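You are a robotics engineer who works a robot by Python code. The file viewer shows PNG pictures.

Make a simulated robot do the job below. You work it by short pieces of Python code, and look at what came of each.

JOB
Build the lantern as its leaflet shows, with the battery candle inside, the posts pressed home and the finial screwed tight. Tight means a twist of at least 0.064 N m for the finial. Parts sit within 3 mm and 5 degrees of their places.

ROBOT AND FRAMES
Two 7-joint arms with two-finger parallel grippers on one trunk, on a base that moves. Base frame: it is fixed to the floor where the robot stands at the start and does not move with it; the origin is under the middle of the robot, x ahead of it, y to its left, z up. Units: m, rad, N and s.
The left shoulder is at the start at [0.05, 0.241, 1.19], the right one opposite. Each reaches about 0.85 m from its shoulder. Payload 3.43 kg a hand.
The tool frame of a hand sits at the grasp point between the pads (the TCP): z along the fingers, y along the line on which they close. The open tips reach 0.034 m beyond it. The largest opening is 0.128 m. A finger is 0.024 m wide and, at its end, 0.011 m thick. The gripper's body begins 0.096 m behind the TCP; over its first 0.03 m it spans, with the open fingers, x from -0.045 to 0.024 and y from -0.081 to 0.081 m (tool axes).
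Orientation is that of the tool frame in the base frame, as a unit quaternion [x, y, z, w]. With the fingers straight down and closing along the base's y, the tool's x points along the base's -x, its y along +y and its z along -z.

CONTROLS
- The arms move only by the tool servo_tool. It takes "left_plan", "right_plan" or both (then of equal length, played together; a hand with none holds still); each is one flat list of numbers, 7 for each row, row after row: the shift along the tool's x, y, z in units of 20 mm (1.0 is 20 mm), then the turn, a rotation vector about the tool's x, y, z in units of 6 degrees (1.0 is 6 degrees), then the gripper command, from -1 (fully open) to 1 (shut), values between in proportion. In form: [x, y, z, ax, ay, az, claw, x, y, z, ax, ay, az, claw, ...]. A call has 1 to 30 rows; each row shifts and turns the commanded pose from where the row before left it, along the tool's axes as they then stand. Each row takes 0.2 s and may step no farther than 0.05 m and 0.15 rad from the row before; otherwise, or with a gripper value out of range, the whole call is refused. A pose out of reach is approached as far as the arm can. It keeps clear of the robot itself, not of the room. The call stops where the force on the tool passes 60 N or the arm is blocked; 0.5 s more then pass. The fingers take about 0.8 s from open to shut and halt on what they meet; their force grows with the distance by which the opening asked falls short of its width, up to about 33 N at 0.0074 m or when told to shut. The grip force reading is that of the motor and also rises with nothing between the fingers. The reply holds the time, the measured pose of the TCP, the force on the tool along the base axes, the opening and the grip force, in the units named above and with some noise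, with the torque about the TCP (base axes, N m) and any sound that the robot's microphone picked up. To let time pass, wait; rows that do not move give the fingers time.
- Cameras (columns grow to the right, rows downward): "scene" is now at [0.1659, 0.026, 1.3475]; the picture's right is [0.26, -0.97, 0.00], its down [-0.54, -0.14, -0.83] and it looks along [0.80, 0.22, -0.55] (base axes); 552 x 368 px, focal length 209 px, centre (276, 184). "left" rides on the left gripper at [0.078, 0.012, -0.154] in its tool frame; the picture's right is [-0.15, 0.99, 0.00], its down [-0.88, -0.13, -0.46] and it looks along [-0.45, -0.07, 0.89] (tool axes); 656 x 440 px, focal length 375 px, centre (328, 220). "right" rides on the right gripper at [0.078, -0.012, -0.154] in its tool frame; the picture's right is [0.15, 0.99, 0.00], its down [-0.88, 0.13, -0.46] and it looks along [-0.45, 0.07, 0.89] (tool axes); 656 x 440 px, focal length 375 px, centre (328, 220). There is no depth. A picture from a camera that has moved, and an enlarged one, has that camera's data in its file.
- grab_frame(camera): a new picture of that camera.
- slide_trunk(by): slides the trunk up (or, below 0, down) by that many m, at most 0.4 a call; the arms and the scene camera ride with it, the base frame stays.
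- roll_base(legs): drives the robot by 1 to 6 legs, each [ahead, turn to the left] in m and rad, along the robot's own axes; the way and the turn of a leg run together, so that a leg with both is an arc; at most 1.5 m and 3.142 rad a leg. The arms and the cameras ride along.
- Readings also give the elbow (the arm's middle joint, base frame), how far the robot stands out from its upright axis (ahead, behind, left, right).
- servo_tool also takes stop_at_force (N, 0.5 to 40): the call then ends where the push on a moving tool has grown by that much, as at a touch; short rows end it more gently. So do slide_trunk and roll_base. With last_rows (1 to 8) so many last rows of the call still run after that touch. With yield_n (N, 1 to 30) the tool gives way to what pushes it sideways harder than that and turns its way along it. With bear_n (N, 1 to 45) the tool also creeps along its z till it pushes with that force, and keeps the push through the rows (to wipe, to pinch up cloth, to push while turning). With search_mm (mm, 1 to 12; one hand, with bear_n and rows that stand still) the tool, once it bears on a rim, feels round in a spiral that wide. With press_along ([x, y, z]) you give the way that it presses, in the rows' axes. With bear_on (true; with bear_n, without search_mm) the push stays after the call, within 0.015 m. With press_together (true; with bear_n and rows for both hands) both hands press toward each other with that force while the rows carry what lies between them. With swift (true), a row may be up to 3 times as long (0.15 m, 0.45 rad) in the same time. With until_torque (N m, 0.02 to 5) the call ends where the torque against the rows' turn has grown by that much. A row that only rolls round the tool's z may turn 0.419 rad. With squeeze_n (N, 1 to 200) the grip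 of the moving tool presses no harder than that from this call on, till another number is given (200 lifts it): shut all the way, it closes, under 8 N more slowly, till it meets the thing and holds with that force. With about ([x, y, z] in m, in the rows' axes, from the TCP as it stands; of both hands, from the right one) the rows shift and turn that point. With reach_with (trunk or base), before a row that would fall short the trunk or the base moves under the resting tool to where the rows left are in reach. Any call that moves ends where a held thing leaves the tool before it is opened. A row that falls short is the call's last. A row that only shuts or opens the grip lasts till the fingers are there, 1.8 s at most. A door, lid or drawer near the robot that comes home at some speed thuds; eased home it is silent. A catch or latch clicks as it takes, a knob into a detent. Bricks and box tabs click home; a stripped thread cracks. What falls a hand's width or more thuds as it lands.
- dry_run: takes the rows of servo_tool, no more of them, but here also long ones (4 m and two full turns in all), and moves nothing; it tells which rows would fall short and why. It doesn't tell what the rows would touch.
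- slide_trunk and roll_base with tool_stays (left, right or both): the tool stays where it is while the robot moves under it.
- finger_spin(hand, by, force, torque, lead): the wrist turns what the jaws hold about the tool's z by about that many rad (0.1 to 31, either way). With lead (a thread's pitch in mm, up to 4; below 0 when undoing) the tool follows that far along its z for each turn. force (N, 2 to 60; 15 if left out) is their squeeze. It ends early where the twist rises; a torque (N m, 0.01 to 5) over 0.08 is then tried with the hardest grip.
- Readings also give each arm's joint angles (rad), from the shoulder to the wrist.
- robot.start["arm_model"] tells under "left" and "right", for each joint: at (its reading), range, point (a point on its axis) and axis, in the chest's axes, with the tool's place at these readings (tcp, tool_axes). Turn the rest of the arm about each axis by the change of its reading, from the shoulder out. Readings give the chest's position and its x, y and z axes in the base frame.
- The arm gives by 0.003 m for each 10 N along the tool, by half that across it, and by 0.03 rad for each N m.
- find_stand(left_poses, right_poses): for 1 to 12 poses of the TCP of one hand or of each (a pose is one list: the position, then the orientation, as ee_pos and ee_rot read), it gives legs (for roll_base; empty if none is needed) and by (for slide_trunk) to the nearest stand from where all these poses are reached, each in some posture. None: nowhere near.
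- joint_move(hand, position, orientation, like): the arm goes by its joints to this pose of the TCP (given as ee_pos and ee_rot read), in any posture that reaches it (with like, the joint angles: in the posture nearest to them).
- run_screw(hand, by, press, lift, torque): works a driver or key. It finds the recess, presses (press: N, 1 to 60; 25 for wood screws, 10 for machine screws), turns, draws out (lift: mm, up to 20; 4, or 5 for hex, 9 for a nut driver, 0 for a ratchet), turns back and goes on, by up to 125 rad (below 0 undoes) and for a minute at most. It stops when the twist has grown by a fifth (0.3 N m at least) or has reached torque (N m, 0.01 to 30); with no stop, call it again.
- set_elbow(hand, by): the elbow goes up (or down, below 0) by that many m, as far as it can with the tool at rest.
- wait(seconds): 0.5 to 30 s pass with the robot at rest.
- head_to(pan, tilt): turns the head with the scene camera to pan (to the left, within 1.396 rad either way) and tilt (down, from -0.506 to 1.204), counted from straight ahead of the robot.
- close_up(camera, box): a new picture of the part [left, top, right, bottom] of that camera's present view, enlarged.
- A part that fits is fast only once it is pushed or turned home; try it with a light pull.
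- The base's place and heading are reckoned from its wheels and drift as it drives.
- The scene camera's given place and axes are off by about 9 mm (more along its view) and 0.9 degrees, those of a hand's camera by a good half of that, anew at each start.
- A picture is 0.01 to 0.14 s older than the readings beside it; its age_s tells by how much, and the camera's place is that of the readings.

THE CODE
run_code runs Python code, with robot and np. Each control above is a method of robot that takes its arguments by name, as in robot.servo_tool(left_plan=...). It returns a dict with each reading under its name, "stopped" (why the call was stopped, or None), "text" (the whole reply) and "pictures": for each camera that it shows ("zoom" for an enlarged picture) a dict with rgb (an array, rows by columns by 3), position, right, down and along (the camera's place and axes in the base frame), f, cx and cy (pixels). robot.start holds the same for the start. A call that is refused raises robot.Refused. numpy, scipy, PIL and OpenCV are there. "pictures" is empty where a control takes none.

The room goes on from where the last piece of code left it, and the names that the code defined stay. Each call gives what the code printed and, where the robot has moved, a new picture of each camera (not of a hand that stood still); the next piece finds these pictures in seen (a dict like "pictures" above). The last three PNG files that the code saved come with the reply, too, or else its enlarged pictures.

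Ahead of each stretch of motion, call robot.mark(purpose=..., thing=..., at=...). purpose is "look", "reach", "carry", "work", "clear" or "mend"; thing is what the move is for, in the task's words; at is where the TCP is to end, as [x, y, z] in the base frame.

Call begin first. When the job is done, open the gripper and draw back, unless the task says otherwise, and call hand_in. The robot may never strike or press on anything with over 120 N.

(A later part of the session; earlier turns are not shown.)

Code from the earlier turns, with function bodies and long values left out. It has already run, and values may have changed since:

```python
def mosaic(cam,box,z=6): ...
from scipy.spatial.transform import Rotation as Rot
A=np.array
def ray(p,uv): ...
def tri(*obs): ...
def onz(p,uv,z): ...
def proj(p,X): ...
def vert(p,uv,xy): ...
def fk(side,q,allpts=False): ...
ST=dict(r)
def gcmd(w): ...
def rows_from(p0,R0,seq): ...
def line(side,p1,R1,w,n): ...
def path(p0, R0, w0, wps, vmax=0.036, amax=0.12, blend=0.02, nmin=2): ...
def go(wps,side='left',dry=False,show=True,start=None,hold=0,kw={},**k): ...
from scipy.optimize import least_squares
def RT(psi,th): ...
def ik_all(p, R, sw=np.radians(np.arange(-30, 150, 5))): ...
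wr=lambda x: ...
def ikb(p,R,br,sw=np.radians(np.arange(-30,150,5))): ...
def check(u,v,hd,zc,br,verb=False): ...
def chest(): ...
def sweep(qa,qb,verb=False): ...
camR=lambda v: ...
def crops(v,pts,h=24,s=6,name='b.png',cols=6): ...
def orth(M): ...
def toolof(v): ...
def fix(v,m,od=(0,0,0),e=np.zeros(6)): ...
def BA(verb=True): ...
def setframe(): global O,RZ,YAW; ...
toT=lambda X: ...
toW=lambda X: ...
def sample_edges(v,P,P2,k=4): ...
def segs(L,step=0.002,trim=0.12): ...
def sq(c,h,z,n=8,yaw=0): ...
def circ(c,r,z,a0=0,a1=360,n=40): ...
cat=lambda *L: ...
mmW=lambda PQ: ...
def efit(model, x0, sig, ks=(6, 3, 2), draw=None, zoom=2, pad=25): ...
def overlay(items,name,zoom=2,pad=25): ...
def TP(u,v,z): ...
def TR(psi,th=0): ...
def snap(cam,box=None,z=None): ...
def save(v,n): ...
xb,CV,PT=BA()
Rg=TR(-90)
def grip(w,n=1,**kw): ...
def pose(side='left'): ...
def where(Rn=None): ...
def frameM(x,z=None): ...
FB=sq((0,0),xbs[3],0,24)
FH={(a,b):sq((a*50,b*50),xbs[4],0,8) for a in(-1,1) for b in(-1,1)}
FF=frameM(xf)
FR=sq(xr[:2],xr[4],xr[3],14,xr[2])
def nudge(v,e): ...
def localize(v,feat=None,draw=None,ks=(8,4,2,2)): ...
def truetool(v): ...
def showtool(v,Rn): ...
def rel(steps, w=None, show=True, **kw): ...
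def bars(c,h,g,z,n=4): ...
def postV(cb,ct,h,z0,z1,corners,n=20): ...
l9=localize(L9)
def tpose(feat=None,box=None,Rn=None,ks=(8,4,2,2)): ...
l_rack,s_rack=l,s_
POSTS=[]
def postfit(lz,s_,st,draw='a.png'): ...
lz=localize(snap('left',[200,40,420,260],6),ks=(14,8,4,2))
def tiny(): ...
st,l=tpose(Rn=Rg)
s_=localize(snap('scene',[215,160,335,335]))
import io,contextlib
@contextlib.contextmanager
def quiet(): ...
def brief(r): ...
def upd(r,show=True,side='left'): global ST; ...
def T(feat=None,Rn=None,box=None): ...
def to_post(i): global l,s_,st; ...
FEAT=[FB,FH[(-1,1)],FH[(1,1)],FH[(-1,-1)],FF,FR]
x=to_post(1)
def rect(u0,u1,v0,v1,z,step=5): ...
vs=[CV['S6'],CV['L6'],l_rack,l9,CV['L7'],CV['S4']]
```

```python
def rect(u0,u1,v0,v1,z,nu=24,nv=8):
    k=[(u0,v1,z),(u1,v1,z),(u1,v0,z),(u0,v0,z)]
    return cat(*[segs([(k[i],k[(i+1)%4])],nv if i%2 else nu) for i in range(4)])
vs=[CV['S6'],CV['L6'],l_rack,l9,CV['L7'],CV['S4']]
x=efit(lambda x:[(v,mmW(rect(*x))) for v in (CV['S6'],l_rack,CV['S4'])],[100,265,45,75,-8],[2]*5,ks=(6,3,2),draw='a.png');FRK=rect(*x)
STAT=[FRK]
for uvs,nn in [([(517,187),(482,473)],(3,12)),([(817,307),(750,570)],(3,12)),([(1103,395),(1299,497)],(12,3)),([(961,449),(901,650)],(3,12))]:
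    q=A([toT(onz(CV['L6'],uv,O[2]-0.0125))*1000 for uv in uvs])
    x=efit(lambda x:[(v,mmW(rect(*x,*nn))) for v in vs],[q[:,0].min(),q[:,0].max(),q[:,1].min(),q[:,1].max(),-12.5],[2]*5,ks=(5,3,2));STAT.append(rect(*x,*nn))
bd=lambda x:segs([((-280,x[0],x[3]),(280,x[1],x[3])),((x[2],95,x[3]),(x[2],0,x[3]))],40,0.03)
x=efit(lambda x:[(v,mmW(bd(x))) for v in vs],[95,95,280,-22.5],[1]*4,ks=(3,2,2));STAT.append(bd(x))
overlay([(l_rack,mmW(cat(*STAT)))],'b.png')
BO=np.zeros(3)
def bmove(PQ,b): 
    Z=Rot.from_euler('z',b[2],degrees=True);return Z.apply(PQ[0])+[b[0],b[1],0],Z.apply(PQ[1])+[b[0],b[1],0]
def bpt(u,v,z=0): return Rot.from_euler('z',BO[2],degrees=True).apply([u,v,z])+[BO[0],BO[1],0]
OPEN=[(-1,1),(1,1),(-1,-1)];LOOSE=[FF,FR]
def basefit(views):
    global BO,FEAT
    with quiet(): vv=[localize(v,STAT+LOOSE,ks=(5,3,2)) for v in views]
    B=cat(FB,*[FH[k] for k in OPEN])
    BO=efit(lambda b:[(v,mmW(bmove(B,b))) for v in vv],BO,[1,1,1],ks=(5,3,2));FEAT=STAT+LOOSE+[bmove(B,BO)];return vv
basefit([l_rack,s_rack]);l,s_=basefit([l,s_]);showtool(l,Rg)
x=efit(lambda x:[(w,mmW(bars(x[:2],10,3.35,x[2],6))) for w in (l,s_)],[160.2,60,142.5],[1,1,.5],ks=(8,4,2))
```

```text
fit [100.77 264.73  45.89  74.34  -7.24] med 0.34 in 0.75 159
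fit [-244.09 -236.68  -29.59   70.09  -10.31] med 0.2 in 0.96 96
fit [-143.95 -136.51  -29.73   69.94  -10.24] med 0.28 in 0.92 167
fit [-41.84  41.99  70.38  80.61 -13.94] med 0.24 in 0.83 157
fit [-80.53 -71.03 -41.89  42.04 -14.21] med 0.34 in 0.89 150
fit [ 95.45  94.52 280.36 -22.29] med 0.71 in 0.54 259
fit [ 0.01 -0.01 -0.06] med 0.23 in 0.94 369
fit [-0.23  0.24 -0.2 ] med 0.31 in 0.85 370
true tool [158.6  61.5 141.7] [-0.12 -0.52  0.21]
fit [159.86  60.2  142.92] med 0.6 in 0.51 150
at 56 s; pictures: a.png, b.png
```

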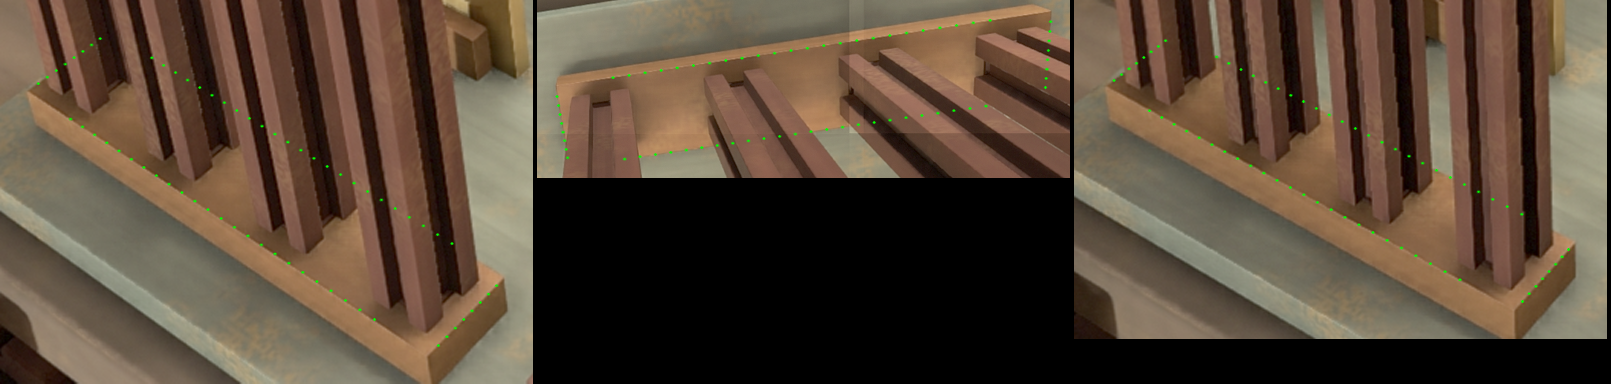

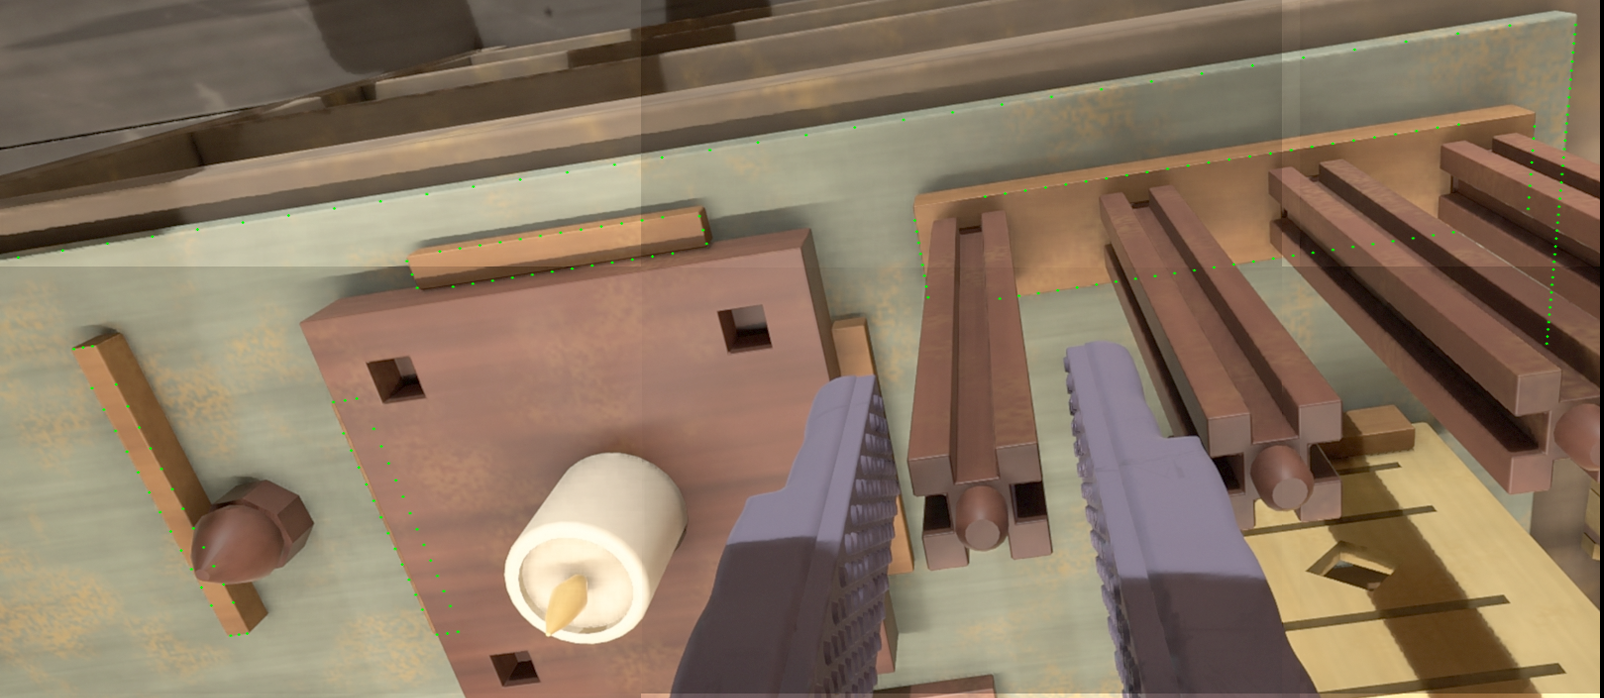

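```python
def efit(model,x0,sig,ks=(6,3,2),draw=None,zoom=2,pad=25):
    x0=A(x0,float);sig=A(sig,float);d=np.zeros(len(x0))
    for k in ks:
        E=[sample_edges(v,*PQ,k) for v,PQ in model(x0+d*sig)]
        def f(y):
            return np.concatenate([(((proj(v,PQ[0])-e[0])*e[1]).sum(1))[e[2]] for (v,PQ),e in zip(model(x0+y*sig),E)]+[np.tile(y/10,100)])
        s=least_squares(f,d,loss='cauchy',f_scale=max(0.6,k/4));d=s.x
    x=x0+d*sig;rr=s.fun[:-100*len(x)];print('fit',np.round(x,2),'med',round(float(np.median(np.abs(rr))),2),'in',round(float(np.mean(np.abs(rr)<0.8)),2),len(rr))
    if draw: overlay(model(x),draw,zoom,pad)
    return x
def localize(v,feat=None,draw=None,ks=(10,5,3,2)):
    PQ=mmW(cat(*(feat or FEAT)))
    e=efit(lambda e:[(nudge(v,e),PQ)],np.zeros(6),[.6,.6,.2,.025,.025,.04],ks=ks,draw=draw)
    return nudge(v,e)
def basefit(views):
    global BO,FEAT
    with quiet(): vv=[localize(v,STAT+LOOSE) for v in views]
    B=cat(FB,*[FH[k] for k in OPEN])
    BO=efit(lambda b:[(v,mmW(bmove(B,b))) for v in vv],BO,[1,1,1],ks=(5,3,2));FEAT=STAT+LOOSE+[bmove(B,BO)];return vv
def samepose(v,ref):
    d=dict(v);d.update({k:ref[k] for k in('position','right','down','along')});return d
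def rerr(R,Rn): return np.degrees(RZ.inv().apply((Rn*R.inv()).as_rotvec()))
def carry_post(x,via,hole):
    global st,l,s_,lz
    d=x[:2]-toT(st[0])[:2]*1000
    robot.mark(purpose='reach',thing='post',at=TP(x[0],x[1],141).tolist())
    if np.abs(d).max()>0.6: rel([(d[0],d[1],0,*rerr(st[1],Rg)),(0,0,0)],w=[0.026,0])
    else: grip(0)
    assert 0.015<ST['left_gripper_width']<0.022
    st,l=T();p=toT(st[0])*1000;h=bpt(*hole);global GZ;GZ=p[2]+7.3
    robot.mark(purpose='carry',thing='post',at=TP(h[0],h[1],168).tolist())
    go([(TP(p[0],p[1],181),st[1])]+[(TP(a,b,181),Rg) for a,b in via]+[(TP(h[0],h[1],180),Rg),(TP(h[0],h[1],GZ+18),Rg)],start=st,blend=0.012,vmax=0.025)
    l,s_=basefit([snap('left'),snap('scene',[160,160,380,345])]);st=truetool(l);showtool(l,Rg)
    lz=samepose(snap('left',[270,90,380,230],6),l)
    return postfit(lz,s_,st)
st,l=T();where(Rg)
x=efit(lambda x:[(w,mmW(bars(x[:2],10,3.35,x[2],6))) for w in (l,s_)],[160.2,60,142.5],[1,1,.5],ks=(8,4,2))
x=carry_post(x,[(-30,60),(-52,25)],(-50,-50));print(bpt(-50,-50))
```

```text
true tool [159.2  61.4 141.4] [-0.1  -0.4   0.18]
cam [158.4  62.3 142.2] [-0.1  -0.36  0.25]  ee [159.5  62.8 140.9] [-0.19 -0.47  0.16]  fk [159.6  63.2 140.8] [-0.1  -0.49  0.16] chest z 1.1886
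fit [160.41  59.93 142.42] med 0.61 in 0.52 149
t 57.1 stop None T [160.4  60.4 140.2] F [-0.1, 0.7, -0.8] M [-0.01, -0.03, -0.01] w 0.0192 gf 33.4 []
true tool [160.8  59.8 141.2] [-0.    0.28  0.19]
t 60.8 stop None T [-49.4 -48.2 165.8] F [0.0, 0.3, -1.1] M [0.0, -0.03, 0.03] w 0.0191 gf 33.1 []
fit [-0.04  0.34 -0.22] med 0.27 in 0.84 268
true tool [-51.5 -48.7 166.4] [ 0.03 -0.18  0.05]
fit [-50.89 -48.5  -51.6  -49.11  17.55] med 0.22 in 0.92 169
[-50.226 -49.467   0.   ]
at 61 s; pictures: scene, left, a.png
```

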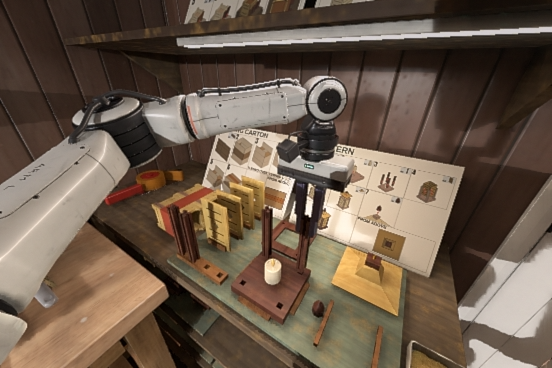

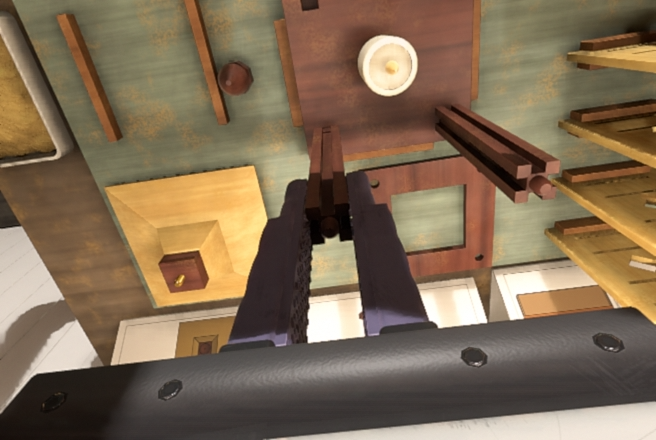

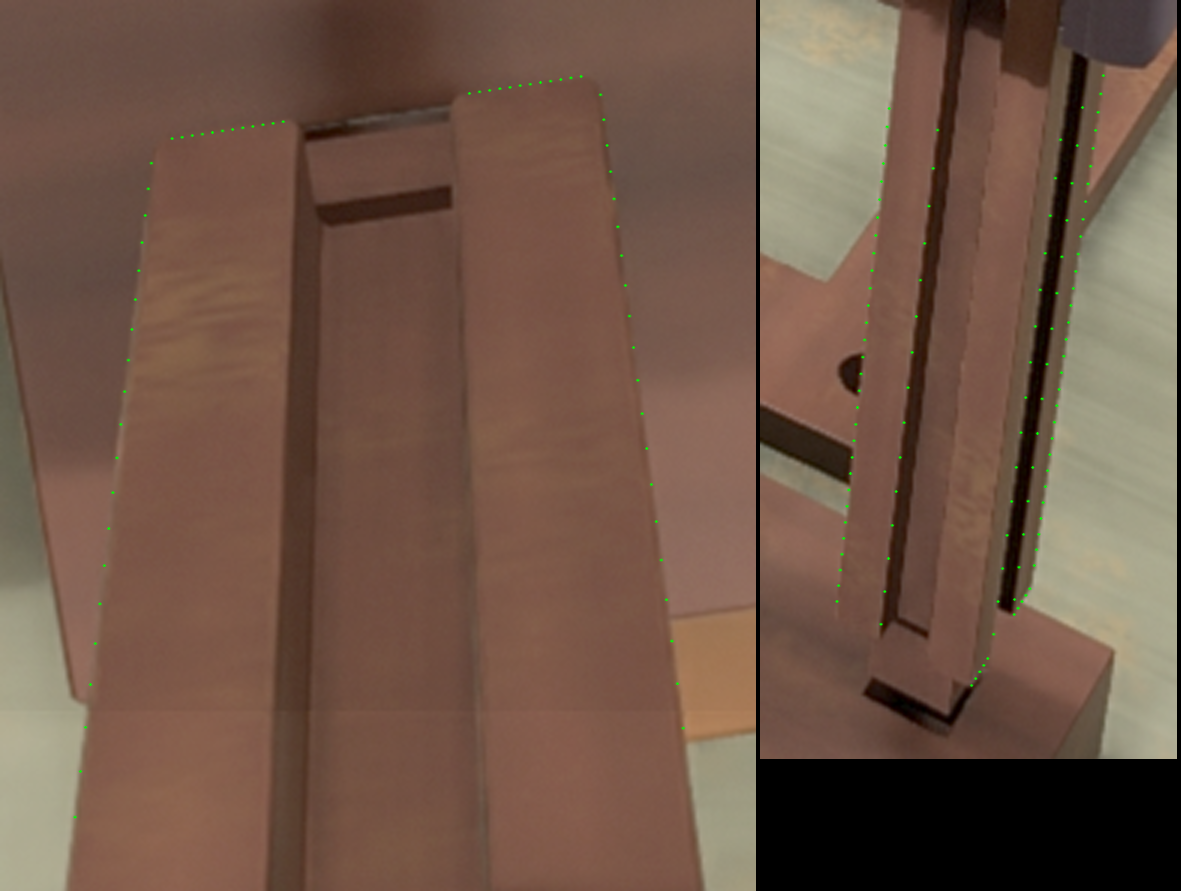

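```python
def seat_post(x,hole):
    global st,l,s_,lz
    h=bpt(*hole);d=h[:2]-x[:2];assert np.abs(d).max()<4
    robot.mark(purpose='work',thing='post',at=TP(h[0],h[1],GZ).tolist())
    z0=ST['left_ee_pos'][2]
    r=rel([(d[0],d[1],-0.7),(0,0,-1.5)]+[(0,0,-(x[4]-1.5)/6)]*6,stop_at_force=8)
    gone=(z0-r['left_ee_pos'][2])*1000;print('gap',x[4]-gone)
    if x[4]-gone>5: return False
    r=rel([(0,0,0)]*5,bear_n=27)
    if 'snap' not in r['text']: return False
    up=r['left_wrist_force'][2]/1.95+1.2
    r=rel([(0,0,up*.4),(0,0,up*.35),(0,0,up*.25),(0,0,0),(0,0,0),(0,0,0)])
    OPEN.remove((hole[0]//50,hole[1]//50))
    l,s_=basefit([snap('left'),snap('scene',[160,160,380,345])]);st=truetool(l);showtool(l,Rg)
    lz=samepose(snap('left',[270,90,380,230],6),l);postfit(lz,s_,st);return True
print(seat_post(x,(-50,-50)))
```

```text
t 62.7 stop None T [-49.  -49.2 149.5] F [0.7, -0.2, 4.0] M [0.06, 0.0, 0.02] w 0.0191 gf 33.2 []
gap 1.248481003662853
t 64.1 stop None T [-48.8 -49.1 148.6] F [3.4, 1.9, 25.4] M [0.1, -0.04, -0.03] w 0.0191 gf 32.4 ['left_mean force: [2.94, 0.55, 20.56]', 'heard: snap']
t 65.4 stop None T [-48.8 -49.1 148.6] F [2.4, -1.5, -0.5] M [-0.29, 0.0, 0.02] w 0.0191 gf 33.2 ['left_mean force: [1.5, -0.21, -0.17]']
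fit [-0.15  0.36 -0.24] med 0.24 in 0.87 228
true tool [-50.6 -49.8 148.6] [-0.5  -0.04  0.13]
fit [-50.51 -49.59 -50.76 -50.18  -0.2 ] med 0.22 in 0.89 174
True
at 65 s; pictures: scene, left, a.png
```

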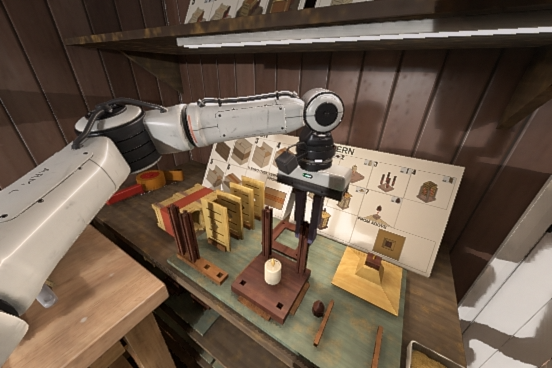

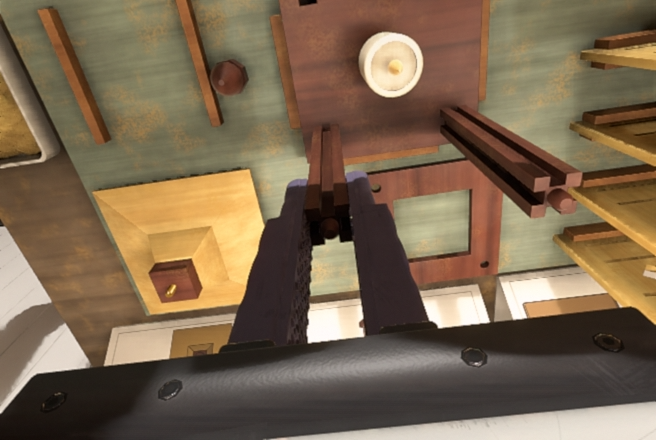

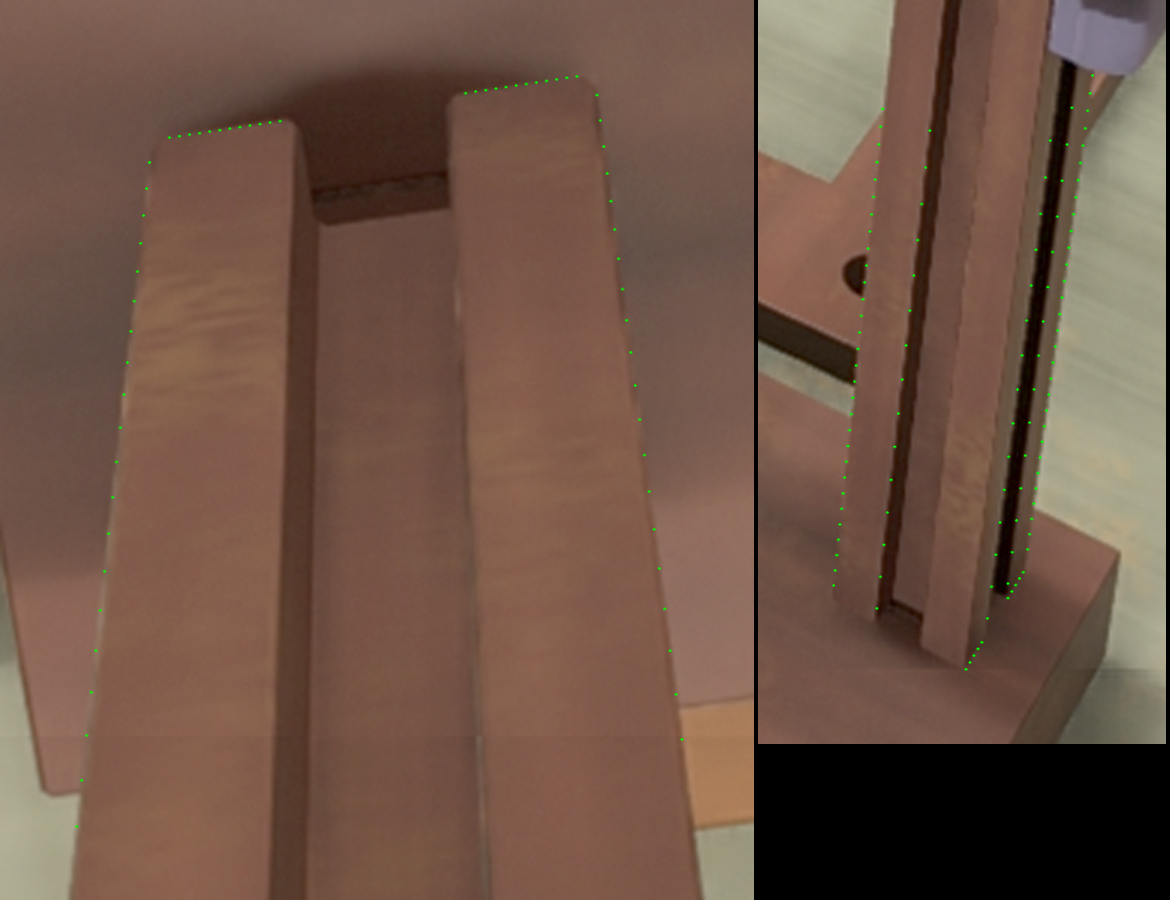

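```python
r=rel([(0,0,1.2),(0,0,0),(0,0,0),(0,0,0)])
def to_post(i):
    global st,l,s_
    robot.mark(purpose='clear',thing='post',at=(st[0]+[0,0,0.05]).tolist())
    grip(0.032);st,l=T();p=toT(st[0])*1000;u,v=POSTS[i][:2]
    robot.mark(purpose='reach',thing='post',at=TP(u,v,141).tolist())
    go([(TP(p[0],max(p[1],-5),208),Rg),(TP(u,v,206),Rg),(TP(u,v,141),Rg)],start=st,blend=0.018,vmax=0.03)
    st,l=T()
    with quiet(): s_=localize(snap('scene',[160,175,335,335]))
    x=efit(lambda x:[(w,mmW(bars(x[:2],10,3.35,x[2],6))) for w in (l,s_)],[u,v,142.5],[1,1,.5],ks=(12,8,4,2),draw='c.png',zoom=2,pad=90)
    print('post minus tool',x-toT(st[0])*1000,ST['left_joint angles']);return x
assert r['left_mean force'][2]<-1
x=to_post(2)
```

```text
t 66.3 stop None T [-48.8 -49.6 148.6] F [0.3, 0.0, -2.2] M [-0.24, 0.07, 0.0] w 0.0191 gf 32.7 ['left_mean force: [0.17, -0.02, -2.94]']
t 67.1 stop None T [-50.3 -48.6 151.1] F [-0.8, 0.7, -0.4] M [0.01, 0.0, 0.02] w 0.0326 gf 0.0 ['left_mean force: [0.22, -0.16, -1.44]']
true tool [-51.5 -49.6 150. ] [-0.16 -0.43  0.07]
t 70.8 stop None T [207.8  58.9 139.2] F [0.9, 0.1, 0.5] M [0.0, -0.04, -0.01] w 0.0326 gf 0.0 []
true tool [207.4  58.8 139.4] [0.02 0.22 0.09]
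fit [205.46  59.86 142.38] med 0.98 in 0.42 145
post minus tool [-1.983   1.0662  3.0187] [1.82, 1.372, -1.534, 1.805, 1.691, -1.831, 0.421]
at 71 s; pictures: scene, left, c.png
```

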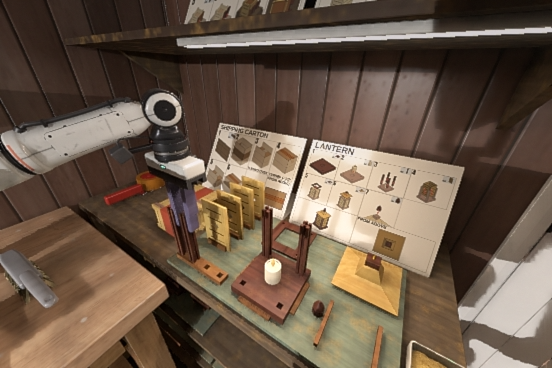

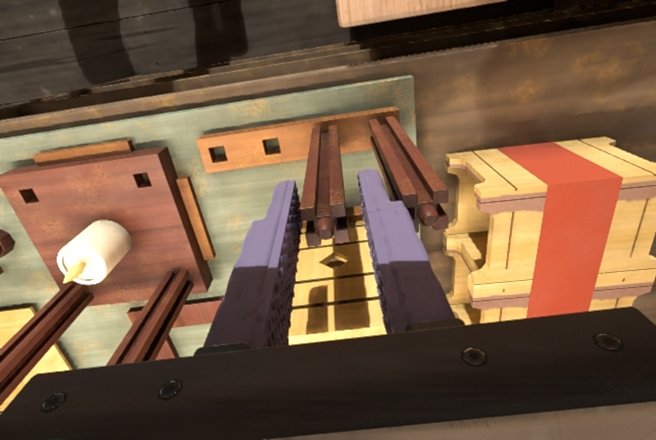

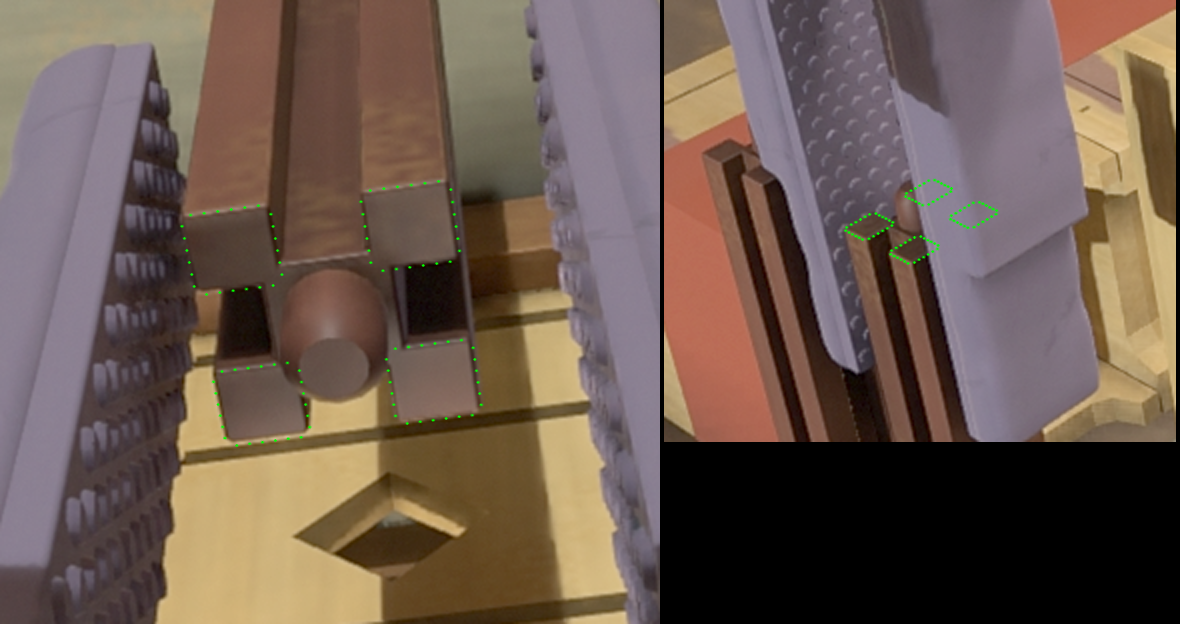

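```python
x=carry_post(x,[],(-50,50));print(bpt(-50,50))
```

```text
t 71.6 stop None T [206.3  60.8 139.9] F [0.1, -0.6, -1.0] M [0.02, -0.03, 0.03] w 0.0195 gf 32.8 []
true tool [205.5  59.6 139.7] [-0.08  0.12 -0.43]
t 75.1 stop None T [-50.9  50.2 164.5] F [0.3, -1.0, -0.4] M [0.0, -0.02, 0.01] w 0.0195 gf 32.9 []
fit [-0.24  0.24 -0.33] med 0.22 in 0.81 261
true tool [-51.4  49.9 164.9] [-0.03 -0.05  0.1 ]
fit [-51.29  50.1  -51.49  50.44  16.47] med 0.32 in 0.94 175
[-49.9492  50.5252   0.    ]
at 75 s; pictures: scene, left, a.png
```

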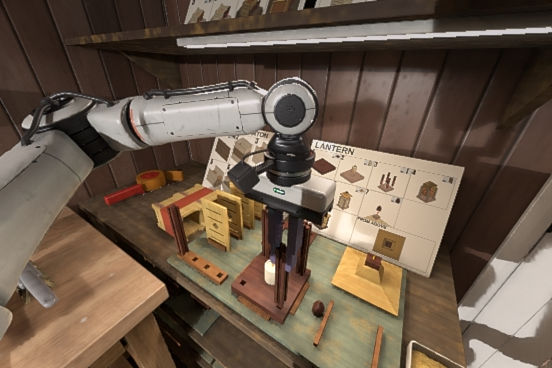

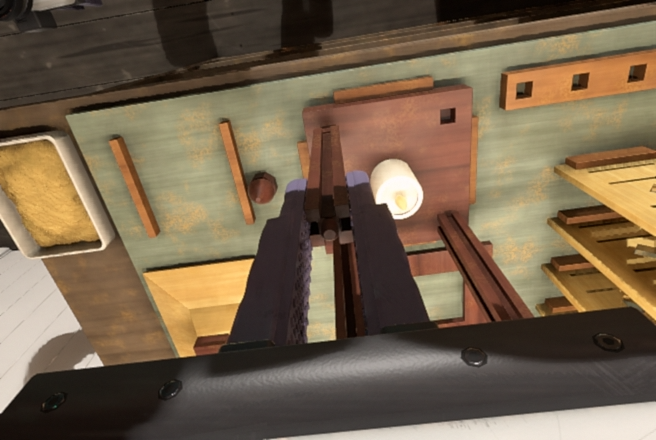

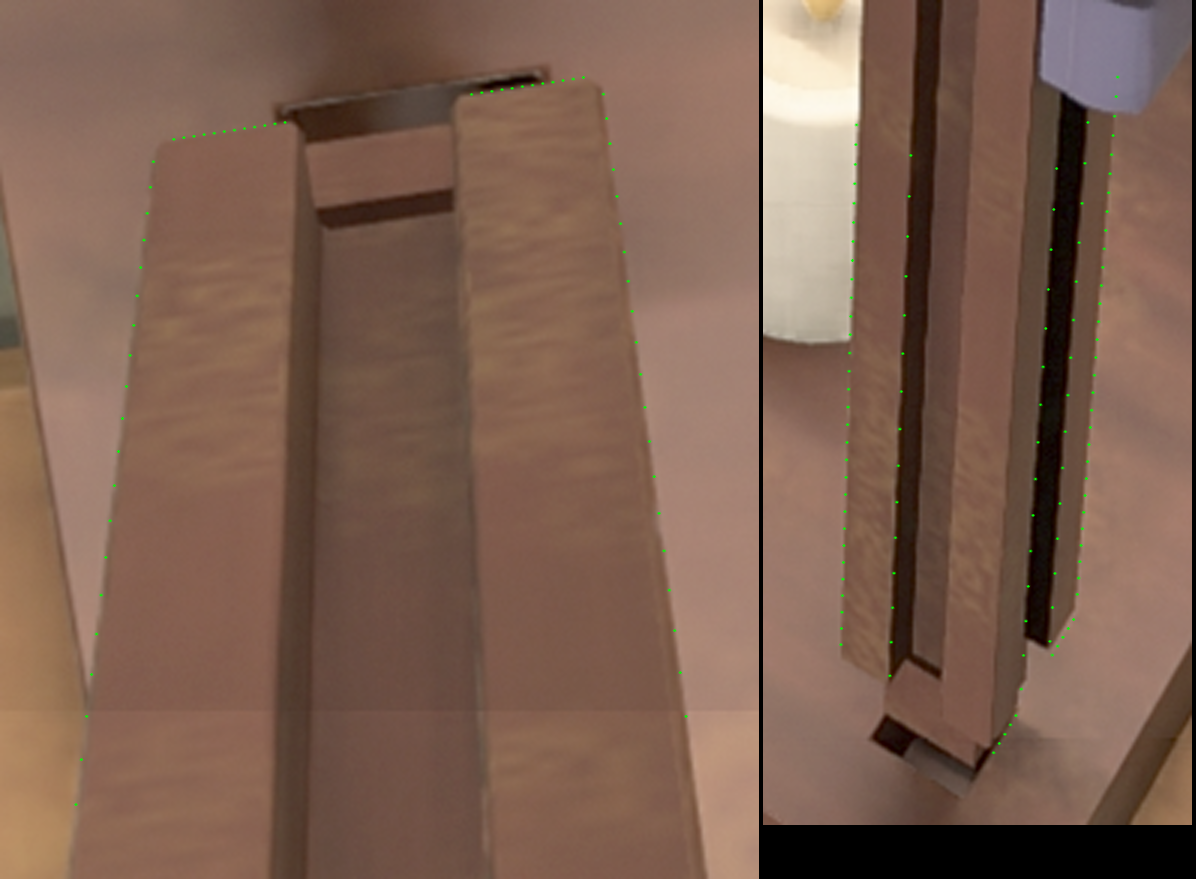

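```python
def postfit(lz,s_,st,draw='a.png'):
    t=toT(st[0])*1000
    def M(x):
        cb,ct,z0=x[:2],x[2:4],x[4];cm=cb+(ct-cb)*0.7;z1=z0+105
        bot=segs([((cb[0]+s*10,cb[1]+10,z0),(cb[0]+s*3.4,cb[1]+10,z0)) for s in(-1,1)],12)
        bot2=segs([((cb[0]-10,cb[1]+s*10,z0),(cb[0]-10,cb[1]+s*3.4,z0)) for s in(-1,1)],5)
        return [(lz,mmW(cat(postV(cb,cm,10,z0-10,z1,[(1,1),(-1,1)]),bot))),(s_,mmW(cat(postV(cb,cm,9.9,z0-10,z1,[(1,1),(-1,-1)],30),postV(cb,cm,10,z0-10,z1,[(-1,.33),(-1,-.33),(.33,1)],15),bot2)))]
    return efit(M,[t[0],t[1],t[0],t[1],t[2]-GZ],[2,2,.3,.3,.3],ks=(8,4,2),draw=draw,zoom=1.5)
def seat_post(x,hole):
    global st,l,s_,lz
    h=bpt(*hole);d=h[:2]-x[:2];assert np.abs(d).max()<4
    robot.mark(purpose='work',thing='post',at=TP(h[0],h[1],GZ).tolist())
    z0=ST['left_ee_pos'][2]
    r=rel([(d[0],d[1],-0.7),(0,0,-1.5)]+[(0,0,-(x[4]-1.5)/6)]*6,stop_at_force=8)
    gone=(z0-r['left_ee_pos'][2])*1000;print('gap',x[4]-gone)
    if x[4]-gone>5: return False
    r=rel([(0,0,0)]*5,bear_n=27)
    if 'snap' not in r['text']: return False
    up=r['left_wrist_force'][2]/1.9+1.4
    r=rel([(0,0,up*.4),(0,0,up*.35),(0,0,up*.25),(0,0,0),(0,0,0),(0,0,0)])
    OPEN.remove((hole[0]//50,hole[1]//50))
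    l,s_=basefit([snap('left'),snap('scene',[160,160,380,345])]);st=truetool(l);showtool(l,Rg)
    lz=samepose(snap('left',[270,90,380,230],6),l);postfit(lz,s_,st);return True
x=postfit(lz,s_,st,'b.png')
print(seat_post(x,(-50,50)))
```

```text
fit [-51.3   50.42 -51.47  50.1   17.94] med 0.33 in 0.92 174
t 77.1 stop None T [-48.9  49.9 148. ] F [-1.2, -0.9, 4.8] M [-0.06, 0.08, 0.01] w 0.0195 gf 33.2 []
gap 1.4386983127657054
t 78.4 stop None T [-48.7  50.1 146.1] F [1.8, -0.1, 25.4] M [0.07, -0.05, 0.0] w 0.0199 gf 33.7 ['left_mean force: [1.19, -0.67, 20.74]', 'heard: snap']
t 79.9 stop None T [-48.5  50.2 144.6] F [0.5, -2.5, -5.5] M [-0.34, 0.19, -0.04] w 0.0195 gf 32.6 ['left_mean force: [-0.8, -1.9, -4.21]']
fit [ 0.22 -0.02 -0.43] med 0.47 in 0.77 219
true tool [-49.4  49.5 146.3] [-0.25  0.06  0.09]
fit [-49.66  50.25 -49.58  49.84  -0.22] med 0.28 in 0.92 176
True
at 80 s; pictures: scene, left, b.png, a.png
```

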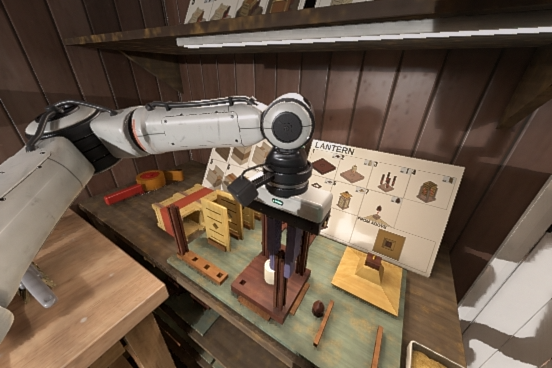

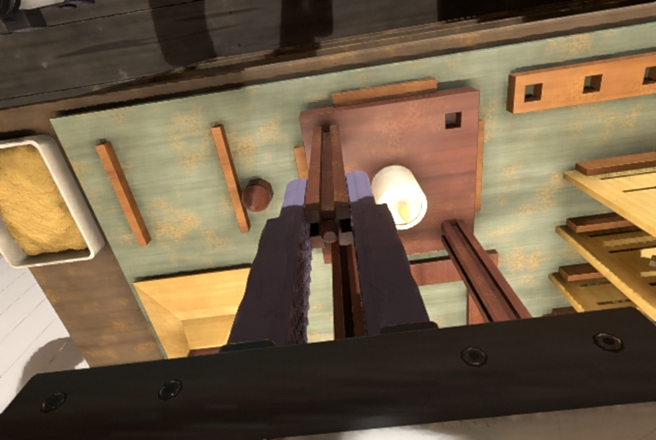

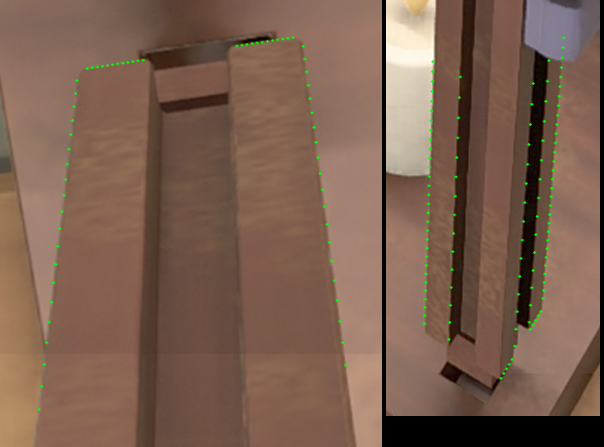

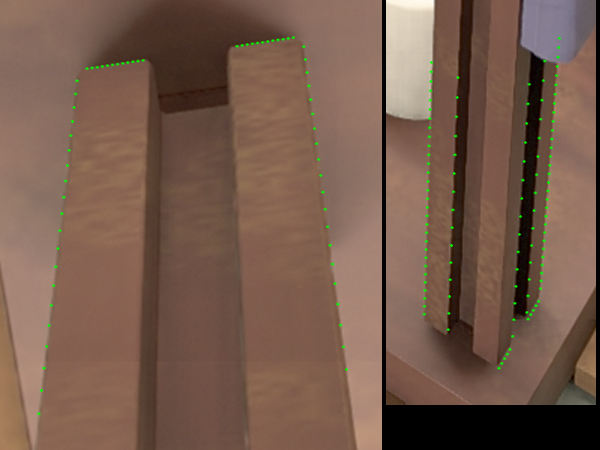

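```python
x=to_post(3)
```

```text
t 81.5 stop None T [-48.5  50.5 144.1] F [-0.3, 0.4, -0.5] M [-0.01, 0.03, 0.0] w 0.0316 gf 0.0 ['left_mean force: [-0.4, -0.1, -0.54]']
true tool [-49.5  49.6 146.4] [-0.27 -0.01  0.06]
t 85.4 stop None T [252.   61.9 142.5] F [0.1, -0.2, 0.1] M [0.01, -0.03, 0.0] w 0.0316 gf 0.1 []
true tool [251.3  61.2 143.8] [ 0.44 -0.22  0.13]
fit [250.37  60.03 142.41] med 0.42 in 0.64 135
post minus tool [-0.9013 -1.215  -1.4102] [1.911, 1.405, -1.621, 1.698, 1.663, -1.854, 0.278]
at 85 s; pictures: scene, left, c.png
```

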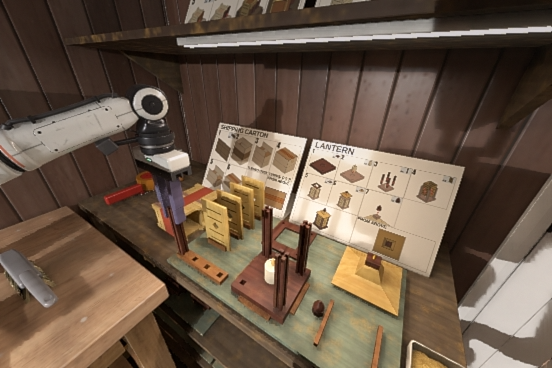

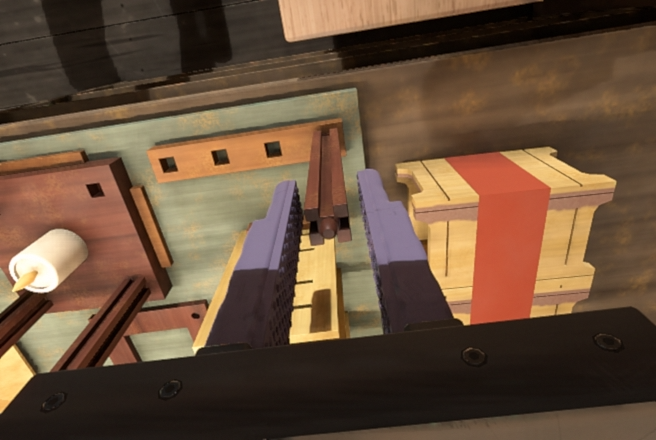

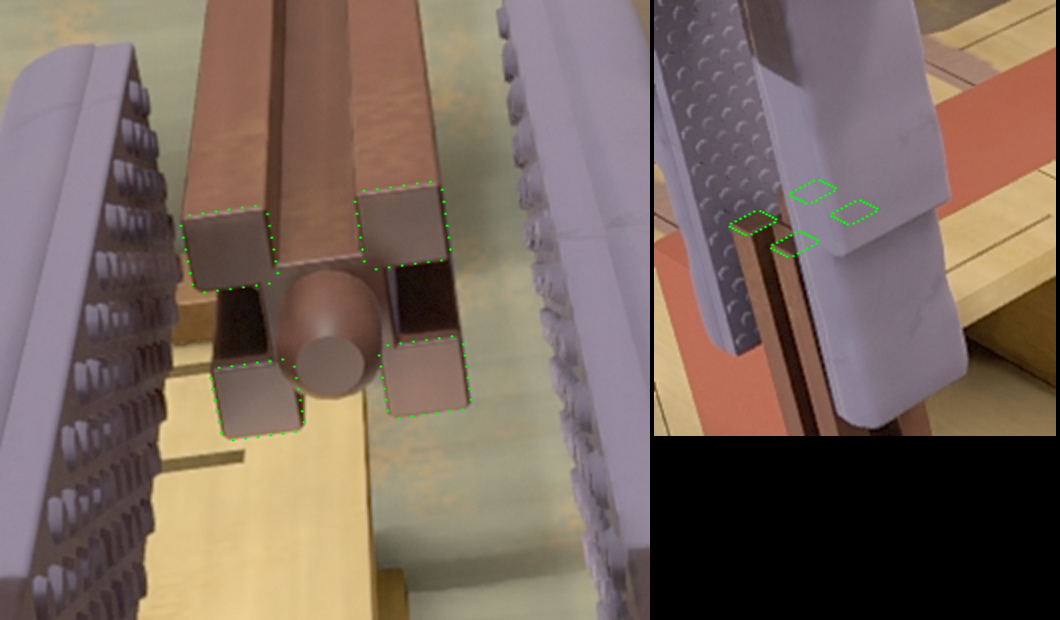

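```python
x=carry_post(x,[],(50,50));print(bpt(50,50))
```

```text
t 86.0 stop None T [251.4  61.8 144.4] F [1.2, 0.3, 0.5] M [-0.01, -0.04, 0.01] w 0.0194 gf 33.0 []
true tool [250.9  60.3 143.2] [-0.13  0.13  0.12]
t 88.7 stop None T [ 50.   51.2 169. ] F [-0.8, 0.3, -0.4] M [0.02, -0.01, -0.03] w 0.0193 gf 33.4 []
fit [ 0.17  0.17 -0.37] med 0.34 in 0.7 193
true tool [ 49.5  50.5 168.7] [0.03 0.09 0.12]
fit [49.26 50.21 49.46 49.43 17.93] med 0.32 in 0.87 178
[50.49   49.8516  0.    ]
at 89 s; pictures: scene, left, a.png
```

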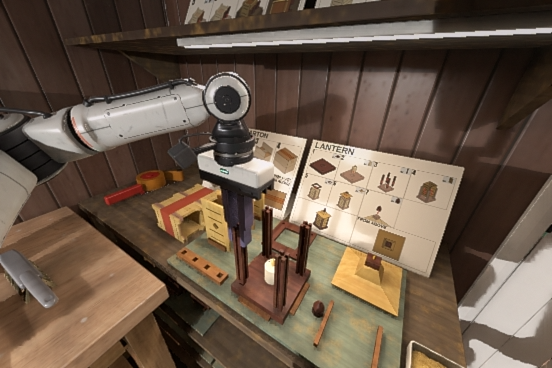

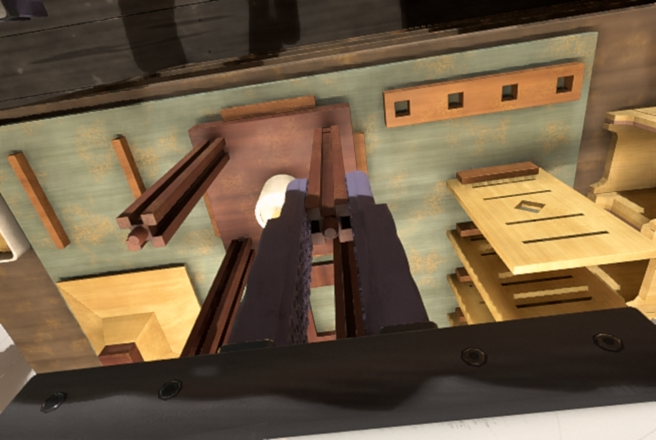

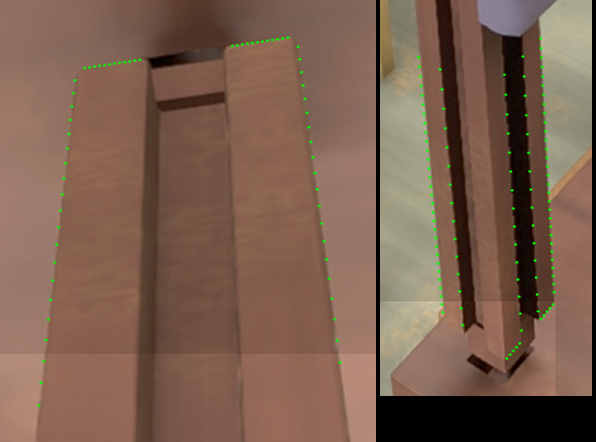

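```python
l_p4,s_p4=l,s_
print(seat_post(x,(50,50)))
F10=snap('scene',[0,0,552,368],3);save(F10,'b.png')
```

```text
t 90.6 stop None T [ 50.5  51.4 151.5] F [0.8, 0.6, 3.6] M [0.08, -0.01, -0.01] w 0.0193 gf 33.3 []
gap 0.4265581227681352
t 91.9 stop None T [ 52.7  50.2 150.4] F [2.2, 4.9, 25.3] M [0.06, -0.07, -0.02] w 0.0194 gf 33.2 ['left_mean force: [1.15, 3.24, 20.79]', 'heard: snap']
t 93.2 stop None T [ 53.2  50.3 151.2] F [-1.0, -2.2, -5.5] M [-0.04, -0.02, 0.04] w 0.0193 gf 32.7 ['left_mean force: [-0.88, -1.17, -5.22]']
fit [ 0.32 -0.29 -0.18] med 0.77 in 0.51 145
true tool [ 50.7  49.4 151.8] [-0.18  0.01  0.14]
fit [50.68 49.64 50.57 48.5   1.38] med 0.35 in 0.82 179
True
at 93 s; pictures: scene, left, a.png, b.png
```

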